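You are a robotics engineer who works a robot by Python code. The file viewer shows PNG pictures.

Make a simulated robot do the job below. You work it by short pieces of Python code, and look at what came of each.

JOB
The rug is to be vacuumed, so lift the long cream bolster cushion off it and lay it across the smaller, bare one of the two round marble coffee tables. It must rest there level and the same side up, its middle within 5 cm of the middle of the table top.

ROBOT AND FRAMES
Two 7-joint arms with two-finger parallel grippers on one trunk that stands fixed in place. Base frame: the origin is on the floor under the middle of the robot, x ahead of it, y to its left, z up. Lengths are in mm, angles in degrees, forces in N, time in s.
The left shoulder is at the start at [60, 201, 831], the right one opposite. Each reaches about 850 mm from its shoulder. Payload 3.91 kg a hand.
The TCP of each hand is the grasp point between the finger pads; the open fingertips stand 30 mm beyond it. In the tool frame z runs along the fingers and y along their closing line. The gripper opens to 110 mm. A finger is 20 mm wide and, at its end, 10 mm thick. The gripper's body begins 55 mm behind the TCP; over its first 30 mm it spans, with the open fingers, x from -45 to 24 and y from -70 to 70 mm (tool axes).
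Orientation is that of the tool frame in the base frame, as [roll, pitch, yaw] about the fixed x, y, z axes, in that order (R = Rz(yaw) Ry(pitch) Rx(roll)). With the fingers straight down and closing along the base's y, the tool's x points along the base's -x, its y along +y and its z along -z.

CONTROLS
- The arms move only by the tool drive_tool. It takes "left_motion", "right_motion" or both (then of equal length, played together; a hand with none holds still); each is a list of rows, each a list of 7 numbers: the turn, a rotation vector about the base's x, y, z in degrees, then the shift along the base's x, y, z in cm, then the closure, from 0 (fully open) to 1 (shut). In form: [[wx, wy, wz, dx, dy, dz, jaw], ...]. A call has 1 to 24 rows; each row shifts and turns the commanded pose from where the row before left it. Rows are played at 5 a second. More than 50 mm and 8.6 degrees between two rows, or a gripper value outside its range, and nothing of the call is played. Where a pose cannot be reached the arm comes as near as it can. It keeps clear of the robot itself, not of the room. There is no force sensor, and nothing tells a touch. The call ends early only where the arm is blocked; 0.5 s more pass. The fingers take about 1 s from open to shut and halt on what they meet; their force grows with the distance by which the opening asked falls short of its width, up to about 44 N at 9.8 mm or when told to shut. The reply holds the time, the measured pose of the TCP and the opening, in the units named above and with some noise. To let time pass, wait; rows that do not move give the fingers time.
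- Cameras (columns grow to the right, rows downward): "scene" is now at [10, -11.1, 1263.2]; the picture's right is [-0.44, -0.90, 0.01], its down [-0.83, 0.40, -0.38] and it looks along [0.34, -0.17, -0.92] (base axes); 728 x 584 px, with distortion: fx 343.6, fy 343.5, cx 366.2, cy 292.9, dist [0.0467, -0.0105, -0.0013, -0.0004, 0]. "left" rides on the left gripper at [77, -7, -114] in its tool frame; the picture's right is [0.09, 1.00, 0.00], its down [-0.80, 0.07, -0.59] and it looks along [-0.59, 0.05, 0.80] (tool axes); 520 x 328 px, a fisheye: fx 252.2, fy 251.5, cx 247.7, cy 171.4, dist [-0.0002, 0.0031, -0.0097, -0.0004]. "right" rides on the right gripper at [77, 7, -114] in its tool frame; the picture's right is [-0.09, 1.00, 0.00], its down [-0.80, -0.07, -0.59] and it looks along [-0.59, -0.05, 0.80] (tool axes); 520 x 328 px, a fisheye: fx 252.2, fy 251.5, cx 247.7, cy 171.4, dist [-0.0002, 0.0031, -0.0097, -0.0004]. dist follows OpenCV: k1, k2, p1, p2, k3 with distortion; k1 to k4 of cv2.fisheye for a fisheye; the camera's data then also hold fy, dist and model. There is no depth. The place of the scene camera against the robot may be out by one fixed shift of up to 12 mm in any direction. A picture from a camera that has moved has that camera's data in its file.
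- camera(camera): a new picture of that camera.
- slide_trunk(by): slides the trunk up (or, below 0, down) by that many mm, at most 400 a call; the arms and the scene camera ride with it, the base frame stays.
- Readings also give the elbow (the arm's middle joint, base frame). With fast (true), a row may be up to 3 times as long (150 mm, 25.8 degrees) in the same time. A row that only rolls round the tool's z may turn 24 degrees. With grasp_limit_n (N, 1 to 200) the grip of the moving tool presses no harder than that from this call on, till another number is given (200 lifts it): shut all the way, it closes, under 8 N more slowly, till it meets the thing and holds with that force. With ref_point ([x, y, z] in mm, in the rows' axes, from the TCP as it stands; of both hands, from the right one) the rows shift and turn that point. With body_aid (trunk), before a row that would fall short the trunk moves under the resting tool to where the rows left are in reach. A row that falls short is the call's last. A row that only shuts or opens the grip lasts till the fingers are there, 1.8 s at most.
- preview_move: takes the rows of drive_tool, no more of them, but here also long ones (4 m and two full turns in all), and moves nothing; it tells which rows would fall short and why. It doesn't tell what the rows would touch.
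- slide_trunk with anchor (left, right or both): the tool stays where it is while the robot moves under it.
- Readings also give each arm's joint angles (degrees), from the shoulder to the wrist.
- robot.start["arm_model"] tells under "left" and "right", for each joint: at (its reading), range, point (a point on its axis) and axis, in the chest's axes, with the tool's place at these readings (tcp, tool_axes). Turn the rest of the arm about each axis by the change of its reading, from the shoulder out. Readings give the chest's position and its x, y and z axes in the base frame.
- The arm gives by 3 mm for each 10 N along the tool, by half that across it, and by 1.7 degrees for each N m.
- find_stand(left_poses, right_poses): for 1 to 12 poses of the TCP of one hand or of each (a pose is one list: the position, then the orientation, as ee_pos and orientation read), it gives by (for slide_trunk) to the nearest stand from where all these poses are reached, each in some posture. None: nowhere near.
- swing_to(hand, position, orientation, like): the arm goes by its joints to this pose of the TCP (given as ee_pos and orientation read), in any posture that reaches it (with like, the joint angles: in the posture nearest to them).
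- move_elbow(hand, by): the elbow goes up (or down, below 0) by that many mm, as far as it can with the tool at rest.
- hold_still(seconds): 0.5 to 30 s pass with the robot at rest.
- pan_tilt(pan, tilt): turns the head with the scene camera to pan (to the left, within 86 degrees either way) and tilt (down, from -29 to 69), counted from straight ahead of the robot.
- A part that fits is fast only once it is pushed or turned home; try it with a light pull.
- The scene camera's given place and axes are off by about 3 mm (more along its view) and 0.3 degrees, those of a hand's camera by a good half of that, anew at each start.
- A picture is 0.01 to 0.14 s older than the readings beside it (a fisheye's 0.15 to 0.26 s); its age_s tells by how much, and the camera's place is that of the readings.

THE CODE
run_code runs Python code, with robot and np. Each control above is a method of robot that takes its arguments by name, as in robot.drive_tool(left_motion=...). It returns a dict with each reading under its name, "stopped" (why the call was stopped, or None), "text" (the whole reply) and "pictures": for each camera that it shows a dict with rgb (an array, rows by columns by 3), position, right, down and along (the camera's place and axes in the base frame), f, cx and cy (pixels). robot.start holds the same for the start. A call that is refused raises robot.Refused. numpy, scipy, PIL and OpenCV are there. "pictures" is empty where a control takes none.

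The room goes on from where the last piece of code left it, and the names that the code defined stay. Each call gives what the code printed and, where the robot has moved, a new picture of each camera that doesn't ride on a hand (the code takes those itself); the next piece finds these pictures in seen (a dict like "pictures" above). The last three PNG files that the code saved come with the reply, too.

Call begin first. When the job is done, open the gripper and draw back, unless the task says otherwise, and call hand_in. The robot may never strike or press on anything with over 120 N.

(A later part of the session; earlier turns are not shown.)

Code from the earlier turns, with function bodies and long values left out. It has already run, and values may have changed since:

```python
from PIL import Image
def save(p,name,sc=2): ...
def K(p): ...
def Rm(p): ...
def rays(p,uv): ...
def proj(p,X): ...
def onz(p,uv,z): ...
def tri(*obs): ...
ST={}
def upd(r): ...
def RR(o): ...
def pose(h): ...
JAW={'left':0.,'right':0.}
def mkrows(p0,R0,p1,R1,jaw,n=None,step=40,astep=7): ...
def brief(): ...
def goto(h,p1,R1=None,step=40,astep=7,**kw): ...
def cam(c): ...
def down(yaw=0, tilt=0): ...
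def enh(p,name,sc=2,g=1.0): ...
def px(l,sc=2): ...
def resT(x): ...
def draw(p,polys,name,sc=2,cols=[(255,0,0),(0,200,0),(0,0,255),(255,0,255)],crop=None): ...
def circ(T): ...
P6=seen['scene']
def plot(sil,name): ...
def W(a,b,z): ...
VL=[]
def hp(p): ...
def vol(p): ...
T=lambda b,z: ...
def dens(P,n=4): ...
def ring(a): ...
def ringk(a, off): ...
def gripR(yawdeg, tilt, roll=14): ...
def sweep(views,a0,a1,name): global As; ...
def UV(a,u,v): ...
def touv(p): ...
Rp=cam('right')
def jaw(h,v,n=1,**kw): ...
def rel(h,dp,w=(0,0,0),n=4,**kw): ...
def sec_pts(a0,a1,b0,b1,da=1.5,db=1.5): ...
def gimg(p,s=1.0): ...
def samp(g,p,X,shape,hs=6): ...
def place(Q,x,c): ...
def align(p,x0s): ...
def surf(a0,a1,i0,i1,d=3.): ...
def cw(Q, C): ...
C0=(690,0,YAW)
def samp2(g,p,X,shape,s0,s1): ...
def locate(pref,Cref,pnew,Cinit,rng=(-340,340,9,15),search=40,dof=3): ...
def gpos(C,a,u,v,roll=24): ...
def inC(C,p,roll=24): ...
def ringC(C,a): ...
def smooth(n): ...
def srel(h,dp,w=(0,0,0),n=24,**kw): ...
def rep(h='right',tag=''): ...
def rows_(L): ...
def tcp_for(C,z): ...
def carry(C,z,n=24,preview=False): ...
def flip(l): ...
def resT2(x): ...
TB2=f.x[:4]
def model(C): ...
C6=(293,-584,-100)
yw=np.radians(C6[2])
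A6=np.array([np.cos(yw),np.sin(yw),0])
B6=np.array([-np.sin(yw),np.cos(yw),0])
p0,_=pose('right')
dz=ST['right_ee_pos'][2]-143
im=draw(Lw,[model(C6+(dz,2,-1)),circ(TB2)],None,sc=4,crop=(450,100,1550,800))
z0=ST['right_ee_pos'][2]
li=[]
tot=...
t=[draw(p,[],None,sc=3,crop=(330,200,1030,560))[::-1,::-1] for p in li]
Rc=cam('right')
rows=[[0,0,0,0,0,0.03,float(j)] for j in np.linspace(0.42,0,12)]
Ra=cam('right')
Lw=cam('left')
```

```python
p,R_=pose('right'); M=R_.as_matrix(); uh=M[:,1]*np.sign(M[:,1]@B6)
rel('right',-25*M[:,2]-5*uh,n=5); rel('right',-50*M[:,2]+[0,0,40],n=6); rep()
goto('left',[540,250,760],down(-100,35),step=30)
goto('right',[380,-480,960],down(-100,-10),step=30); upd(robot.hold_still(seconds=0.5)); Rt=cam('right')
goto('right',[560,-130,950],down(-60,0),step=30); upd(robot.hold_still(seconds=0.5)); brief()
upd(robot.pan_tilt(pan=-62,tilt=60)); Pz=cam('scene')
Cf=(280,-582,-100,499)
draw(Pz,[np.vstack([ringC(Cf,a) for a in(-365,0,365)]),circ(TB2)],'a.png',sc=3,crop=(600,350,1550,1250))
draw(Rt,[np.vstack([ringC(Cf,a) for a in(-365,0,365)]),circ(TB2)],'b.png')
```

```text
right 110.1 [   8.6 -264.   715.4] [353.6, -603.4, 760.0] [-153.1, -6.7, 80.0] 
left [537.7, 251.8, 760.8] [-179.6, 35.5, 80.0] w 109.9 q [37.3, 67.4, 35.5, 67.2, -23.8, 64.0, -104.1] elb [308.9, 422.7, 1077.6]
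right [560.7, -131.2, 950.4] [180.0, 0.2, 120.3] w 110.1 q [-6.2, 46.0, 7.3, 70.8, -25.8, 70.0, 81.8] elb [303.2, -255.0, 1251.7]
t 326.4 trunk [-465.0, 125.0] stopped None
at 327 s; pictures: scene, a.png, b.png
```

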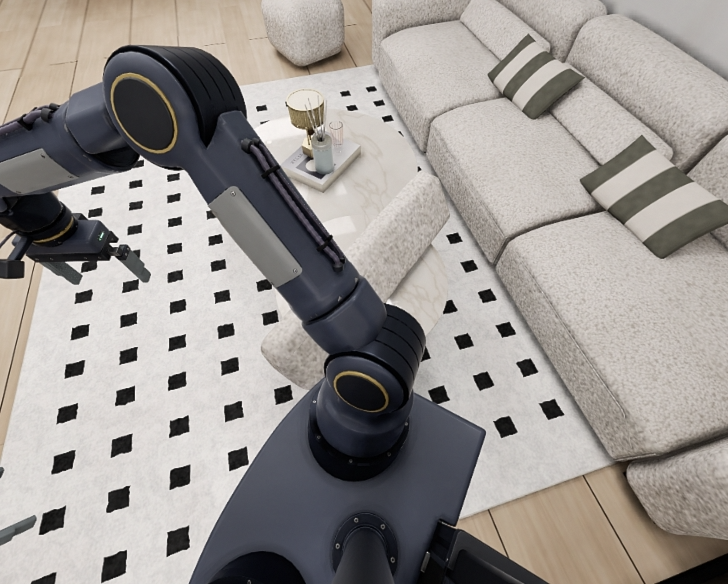

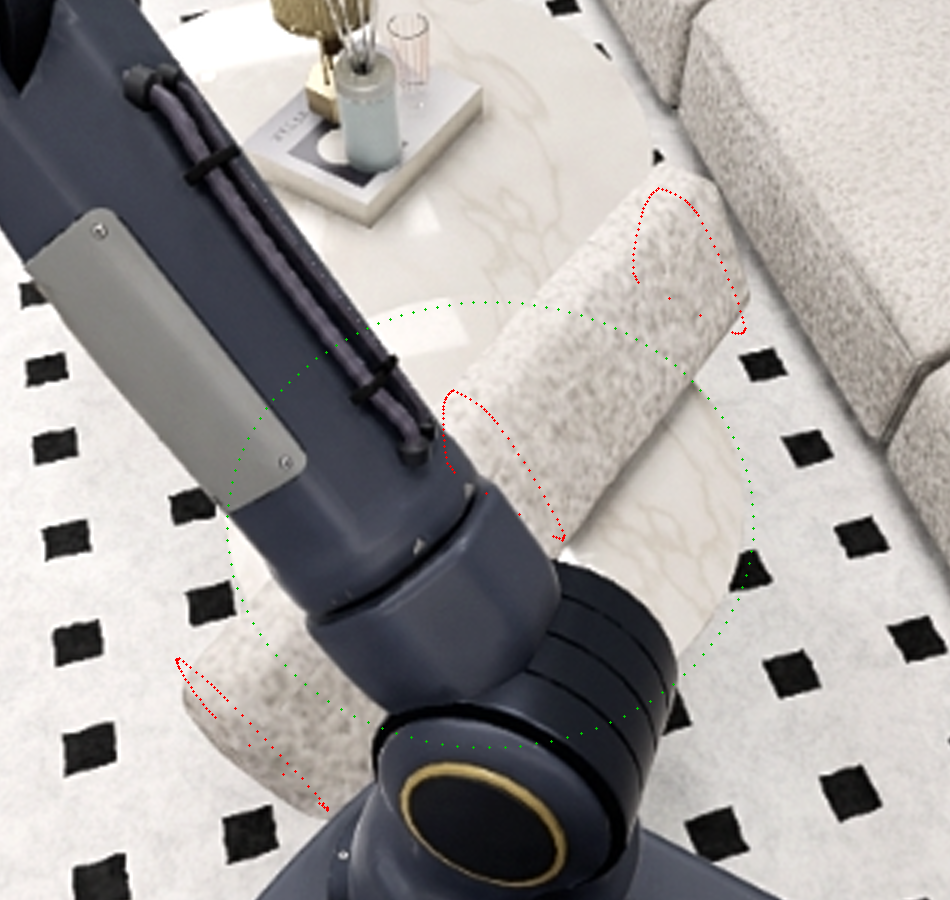

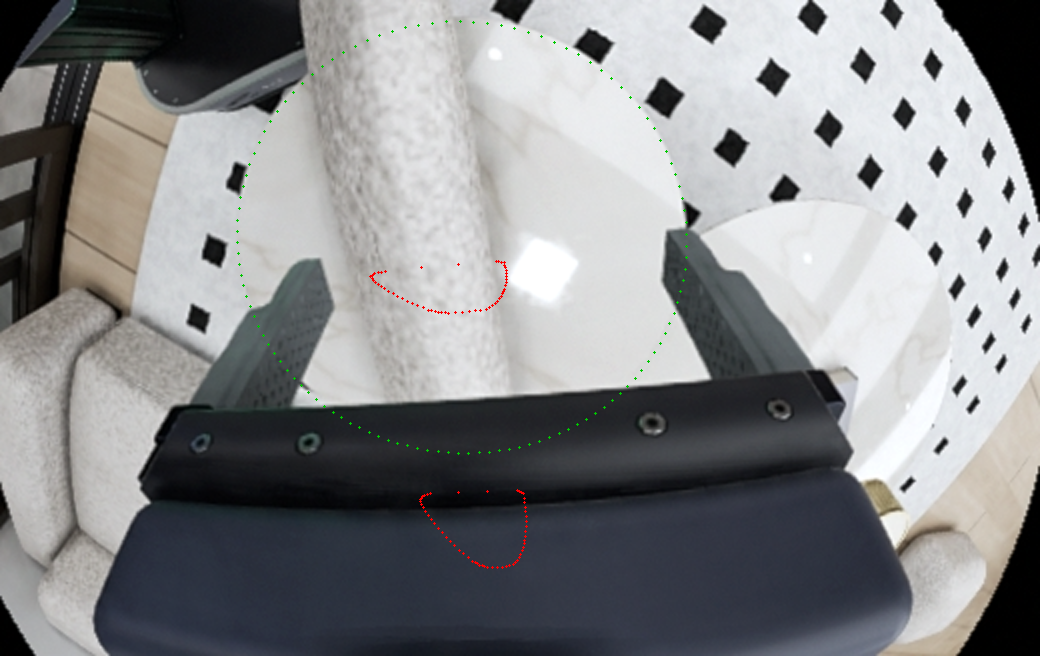

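```python
Gt=down(-10,-12); pt=[250,-560,960]
print(robot.preview_move(right_motion=mkrows(*pose('right'),pt,Gt,0,n=10))['text'])
goto('right',pt,Gt,step=30); upd(robot.hold_still(seconds=0.7)); brief()
Rt2=cam('right'); print(Rt2['position'])
r1=locate(Rp,C0,Rt2,(265,-580,-99,499),rng=(-250,100,11,15),dof=3); print(r1)
r2=locate(VL[3],C0,Rt,(265,-580,-99,499),rng=(-330,-120,6,14),dof=3); print(r2)
r3=locate(P6,C0,Pz,(272,-580,-99,499),rng=(60,340,10,15),dof=3); print(r3)
Cf=tuple(r1[1])
def outline(C): return np.vstack([ringC(C,a) for a in(-365,0,365)]+[cw([(s*a,7,z)for s in(-1,1) for a in(410,) for z in (75,)],C)])
draw(Rt2,[outline(Cf),circ(TB2),[TB2[:3]]],'b.png',sc=3,crop=(100,0,1500,700))
```

```text
every row is in reach
left [537.6, 251.6, 760.7] [-179.6, 35.5, 80.0] w 109.9 q [37.3, 67.6, 35.5, 66.8, -23.8, 64.2, -104.2] elb [307.3, 422.5, 1078.7]
right [248.2, -559.1, 957.1] [-180.0, -12.2, 170.2] w 110.1 q [48.3, 16.7, -5.2, 88.2, -20.1, 70.3, -35.1] elb [123.4, -381.3, 1297.9]
t 332.2 trunk [-465.0, 125.0] stopped None
[ 197.3 -544.2 1083.7]
(0.73, array([ 262.1, -587.6,  -96.7,  499. ]))
(0.8, array([ 260.1, -584.8,  -96.7,  499. ]))
(0.95, array([ 275.3, -597.5,  -97.1,  499. ]))
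at 332 s; pictures: scene, b.png
```

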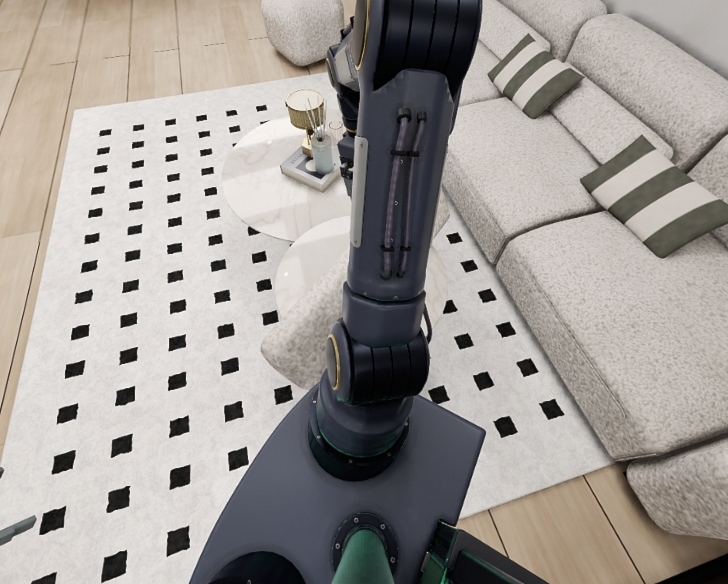

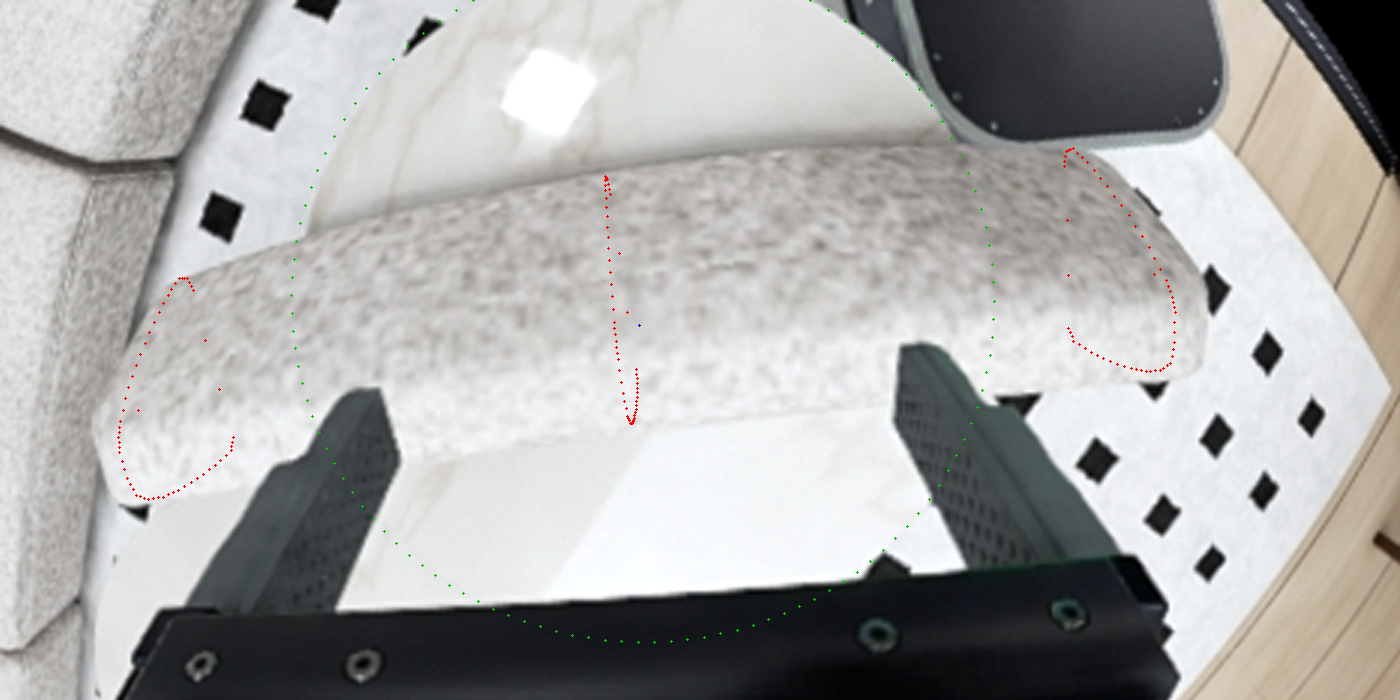

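```python
Cf=(261.,-586.5,-96.7,499); Gn=down(-6.7,0)
pA=cw([(0,-128,0)],Cf)[0]; 
def at(b,z): q=cw([(-3,b,0)],Cf)[0]; q[2]=z; return q
print(robot.preview_move(right_motion=mkrows(*pose('right'),at(-130,760),Gn,0,n=5)+mkrows(at(-130,760),Gn,at(-125,572),Gn,0,n=5)+mkrows(at(-125,572),Gn,at(-55,572),Gn,0,n=3))['text'])
goto('right',at(-130,760),Gn,step=30); goto('right',at(-125,620),Gn,step=25); goto('right',at(-120,573),Gn,step=10); brief()
Ra=cam('right'); draw(Ra,[outline(Cf)],'a.png')
```

```text
every row is in reach
left [537.6, 251.6, 760.7] [-179.6, 35.5, 80.0] w 109.9 q [37.3, 67.7, 35.5, 66.7, -23.8, 64.2, -104.3] elb [307.3, 422.5, 1078.7]
right [143.0, -571.0, 573.2] [179.7, 0.3, 173.1] w 110.1 q [76.1, 62.1, -3.3, 88.0, -8.6, 11.4, -62.1] elb [133.6, -528.4, 1071.3]
t 337.4 trunk [-465.0, 125.0] stopped None
at 337 s; pictures: scene, a.png
```

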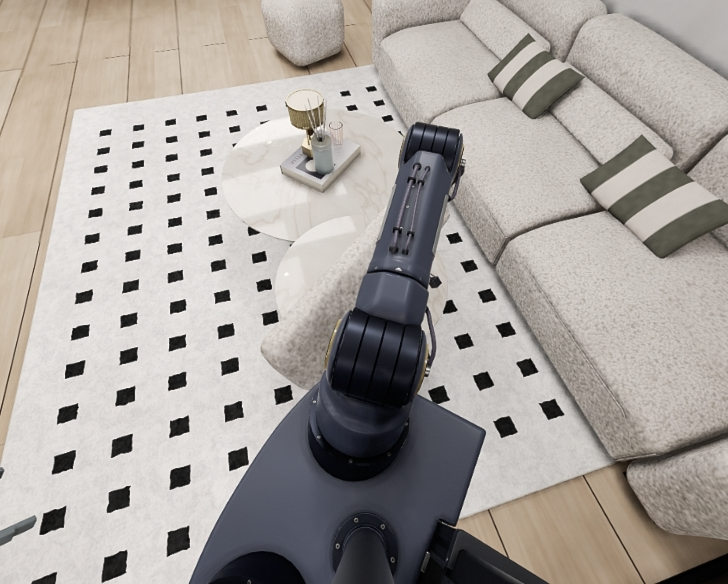

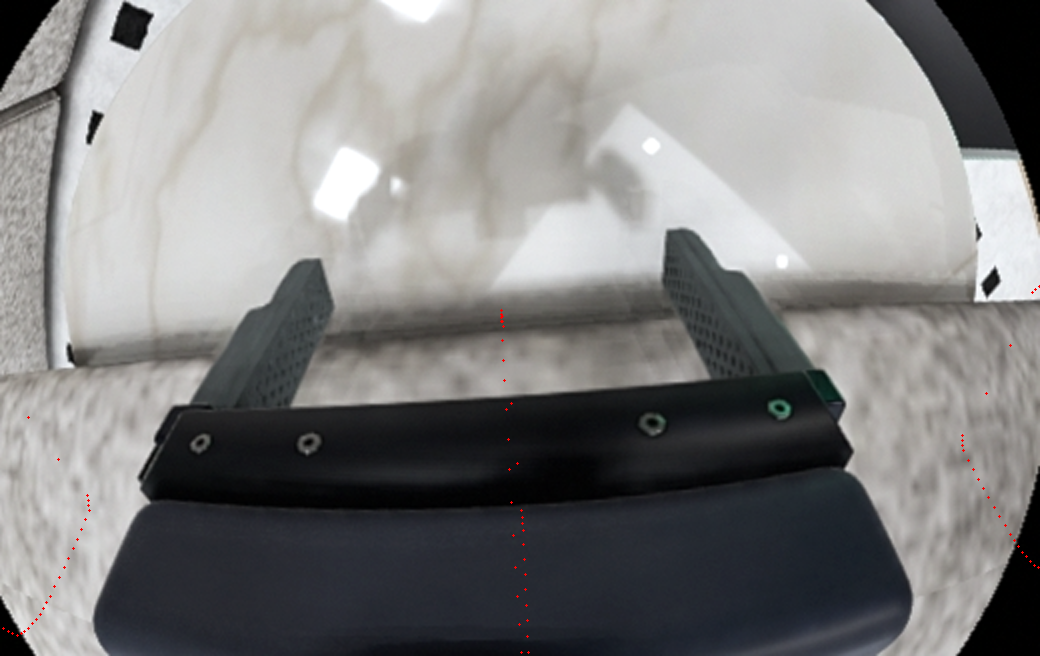

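```python
goto('right',at(-85,573),Gn,step=4); print(ST['right_ee_pos'],ST['right_orientation'])
goto('right',at(-58,573),Gn,step=3); print(ST['right_ee_pos'],ST['right_orientation'],ST['stopped'])
Ra=cam('right'); enh(Ra,'a.png')
goto('right',at(-95,590),Gn,step=10); goto('right',at(-100,770),Gn,step=30)
goto('right',[270,-580,990],down(-8,-14),step=30); upd(robot.hold_still(seconds=0.7)); brief()
Rt3=cam('right')
r1=locate(Rt2,(262.1,-587.6,-96.7,499),Rt3,(290,-590,-96.7,499),rng=(-200,200,9,15),dof=3); print(r1)
Cg=tuple(r1[1])
draw(Rt3,[outline(Cg),circ(TB2),[TB2[:3]]],'b.png',sc=3,crop=(100,0,1500,700))
```

```text
[175.2, -572.8, 573.2] [-179.9, -0.5, 173.3]
[205.8, -576.4, 572.1] [180.0, 0.2, 173.2] None
left [537.6, 251.7, 760.7] [-179.7, 35.3, 80.1] w 109.9 q [37.3, 67.7, 35.5, 66.8, -23.8, 64.2, -104.3] elb [310.6, 424.3, 1073.2]
right [272.7, -581.5, 987.3] [179.8, -14.1, 172.0] w 110.1 q [45.9, 20.6, -5.7, 76.6, -20.4, 79.6, -37.5] elb [142.4, -390.2, 1288.4]
t 347.9 trunk [-465.0, 125.0] stopped None
(0.82, array([ 300. , -591.3,  -96.8,  499. ]))
at 348 s; pictures: scene, a.png, b.png
```

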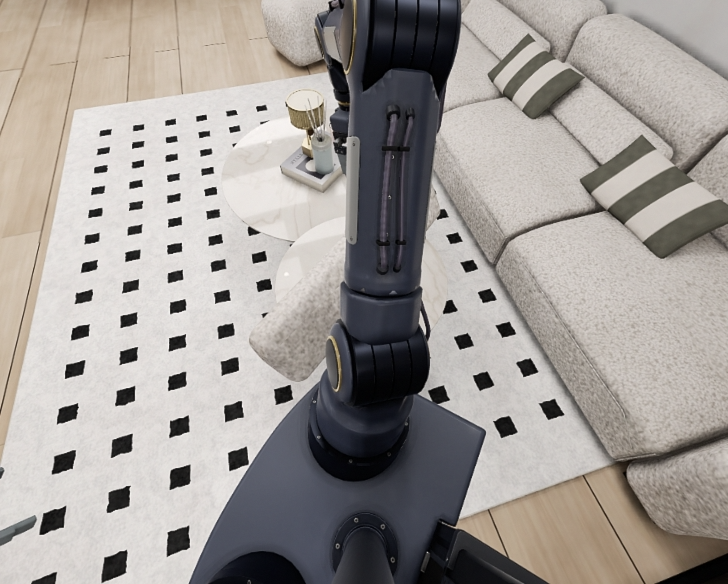

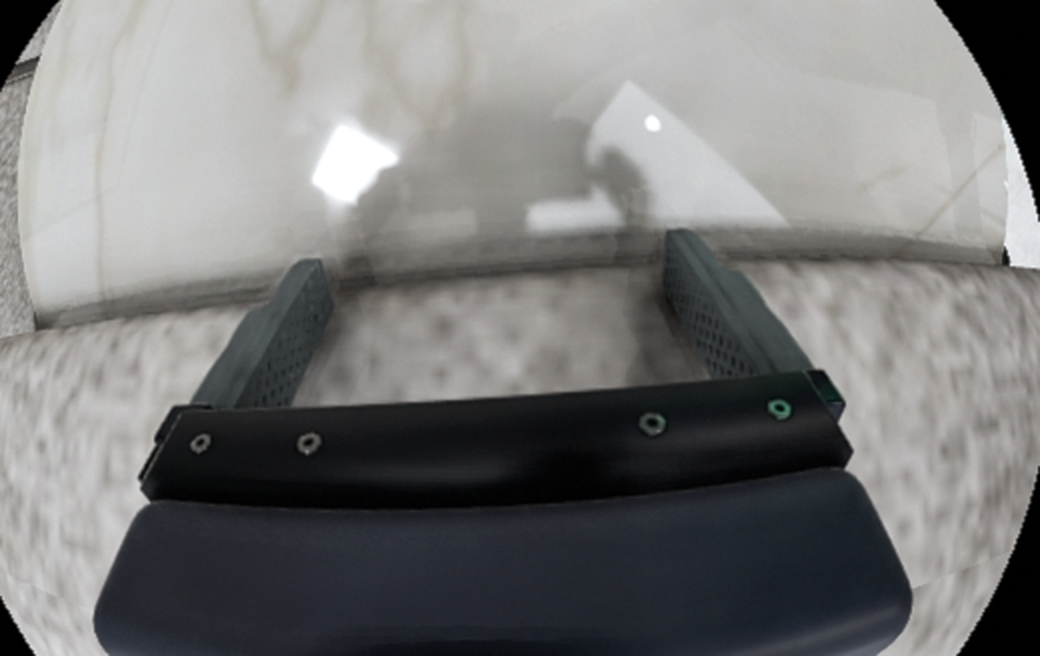

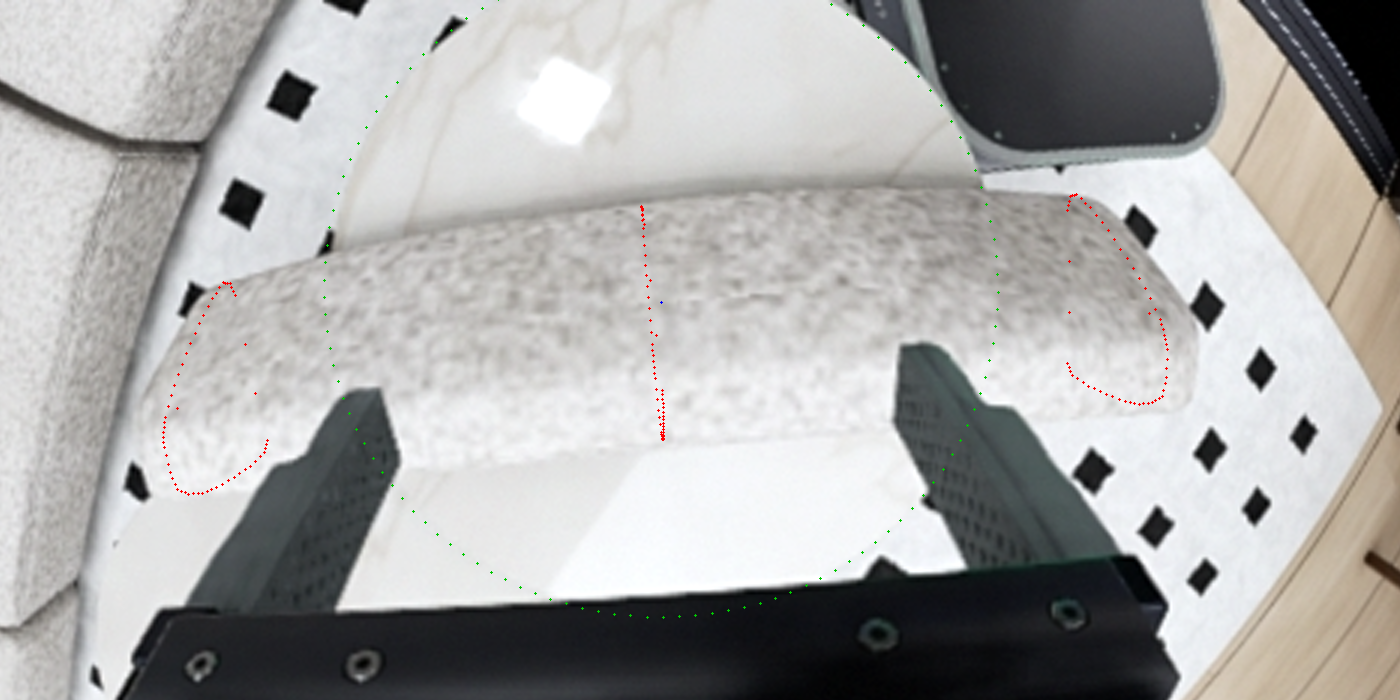

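```python
goto('right',[560,-100,980],down(-20,0),step=30)
upd(robot.hold_still(seconds=3)); Pz1=cam('scene')
upd(robot.hold_still(seconds=4)); Pz2=cam('scene'); brief()
print('6dof right cam',locate(Rp,C0,Rt3,(300,-591,-96.8,499),rng=(-250,100,10,15),dof=6,search=10))
print('scene',locate(P6,C0,Pz1,(312,-600,-97,499),rng=(60,340,10,15),dof=3,search=15),locate(P6,C0,Pz2,(312,-600,-97,499),rng=(60,340,10,15),dof=3,search=15))
goto('left',[550,20,690],down(-112,55),step=30); upd(robot.hold_still(seconds=0.7)); Lz=cam('left')
Image.fromarray(draw(Lz,[outline(Cg),circ(TB2)],None,sc=4,crop=(450,100,1550,800))[::-1,::-1]).save('a.png')
goto('left',[520,280,820],down(-60,10),step=30)
save(cam('scene'),'b.png'); brief()
```

```text
left [538.4, 252.1, 760.8] [-179.7, 35.3, 80.1] w 109.9 q [37.3, 67.6, 35.4, 67.1, -23.8, 64.0, -104.2] elb [306.7, 424.5, 1079.1]
right [560.0, -102.5, 980.1] [-180.0, 0.2, 160.1] w 110.1 q [-8.8, 46.0, 10.0, 67.8, -26.7, 74.7, 45.1] elb [302.9, -246.1, 1253.2]
t 359.2 trunk [-465.0, 125.0] stopped None
6dof right cam (0.74, array([ 299.2, -593. ,  -96.9,  511.6,    0.1,   -0.3]))
scene (0.95, array([ 315.1, -602.1,  -97.3,  499. ])) (0.95, array([ 315.1, -602.1,  -97.2,  499. ]))
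left [523.3, 279.9, 819.9] [-179.9, 10.1, 120.0] w 109.9 q [18.6, 45.2, 10.6, 88.4, -27.3, 43.4, -52.9] elb [288.5, 356.8, 1218.3]
right [560.0, -102.6, 980.1] [-180.0, 0.2, 160.0] w 110.1 q [-8.8, 46.1, 10.0, 67.8, -26.7, 74.6, 45.1] elb [302.5, -246.3, 1252.5]
t 365.2 trunk [-465.0, 125.0] stopped None
at 365 s; pictures: scene, a.png, b.png
```

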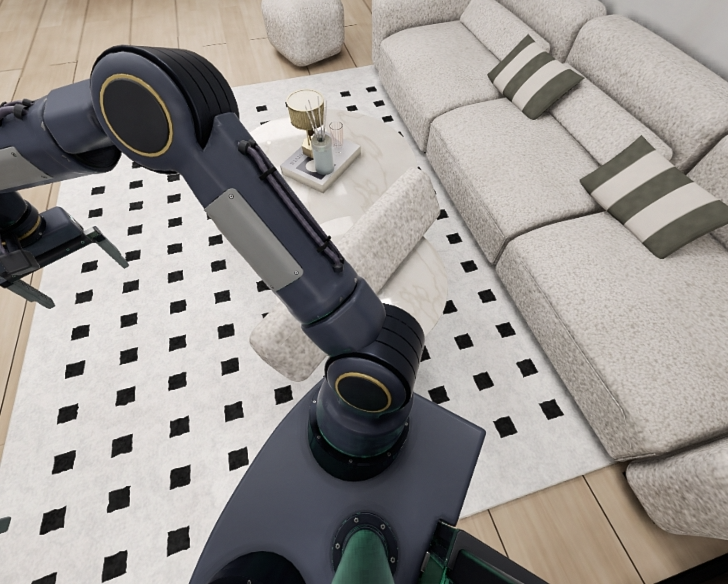

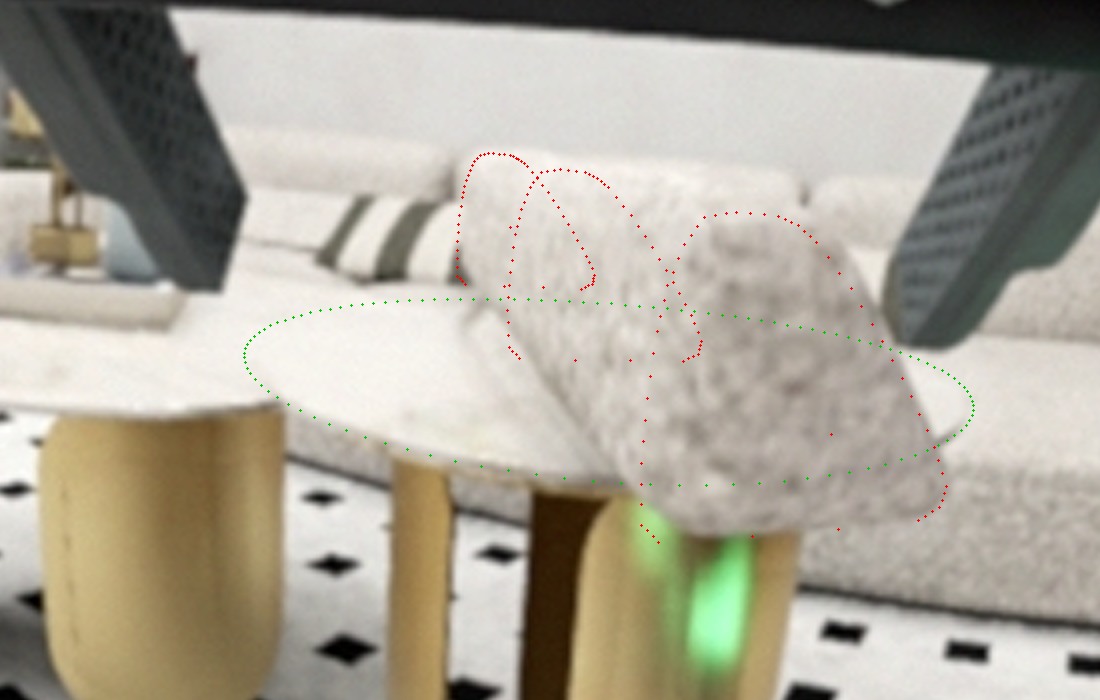

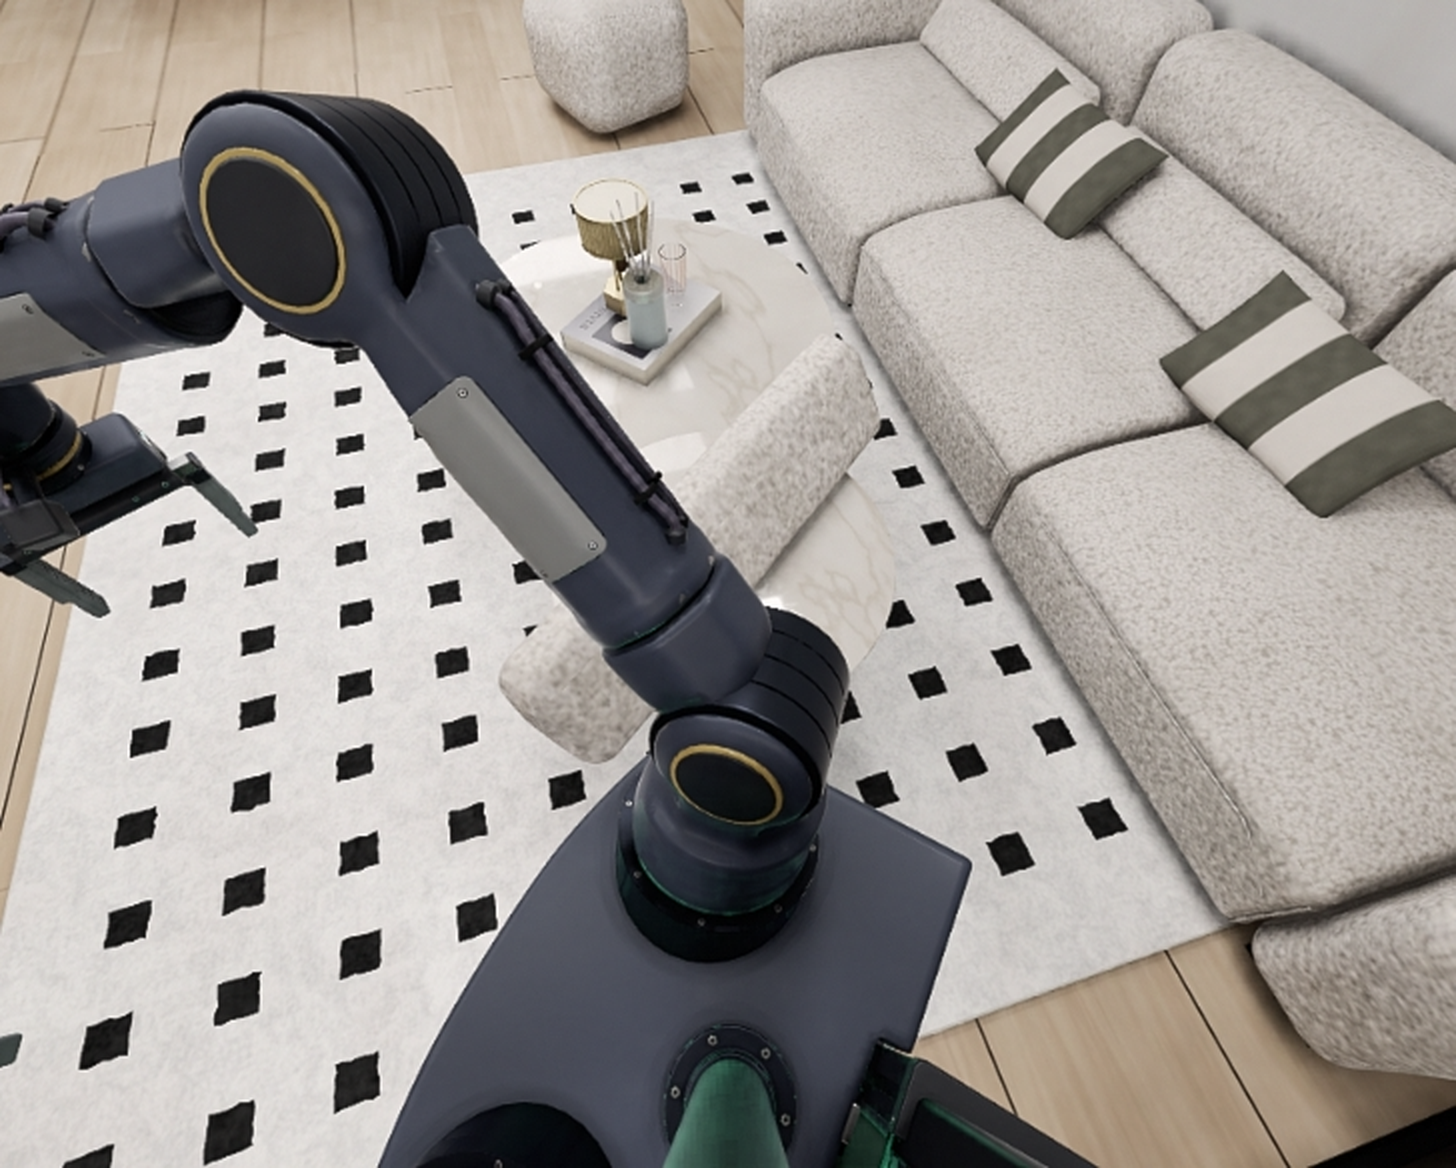

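Request:
hand_in()

```text
Handed in.
```

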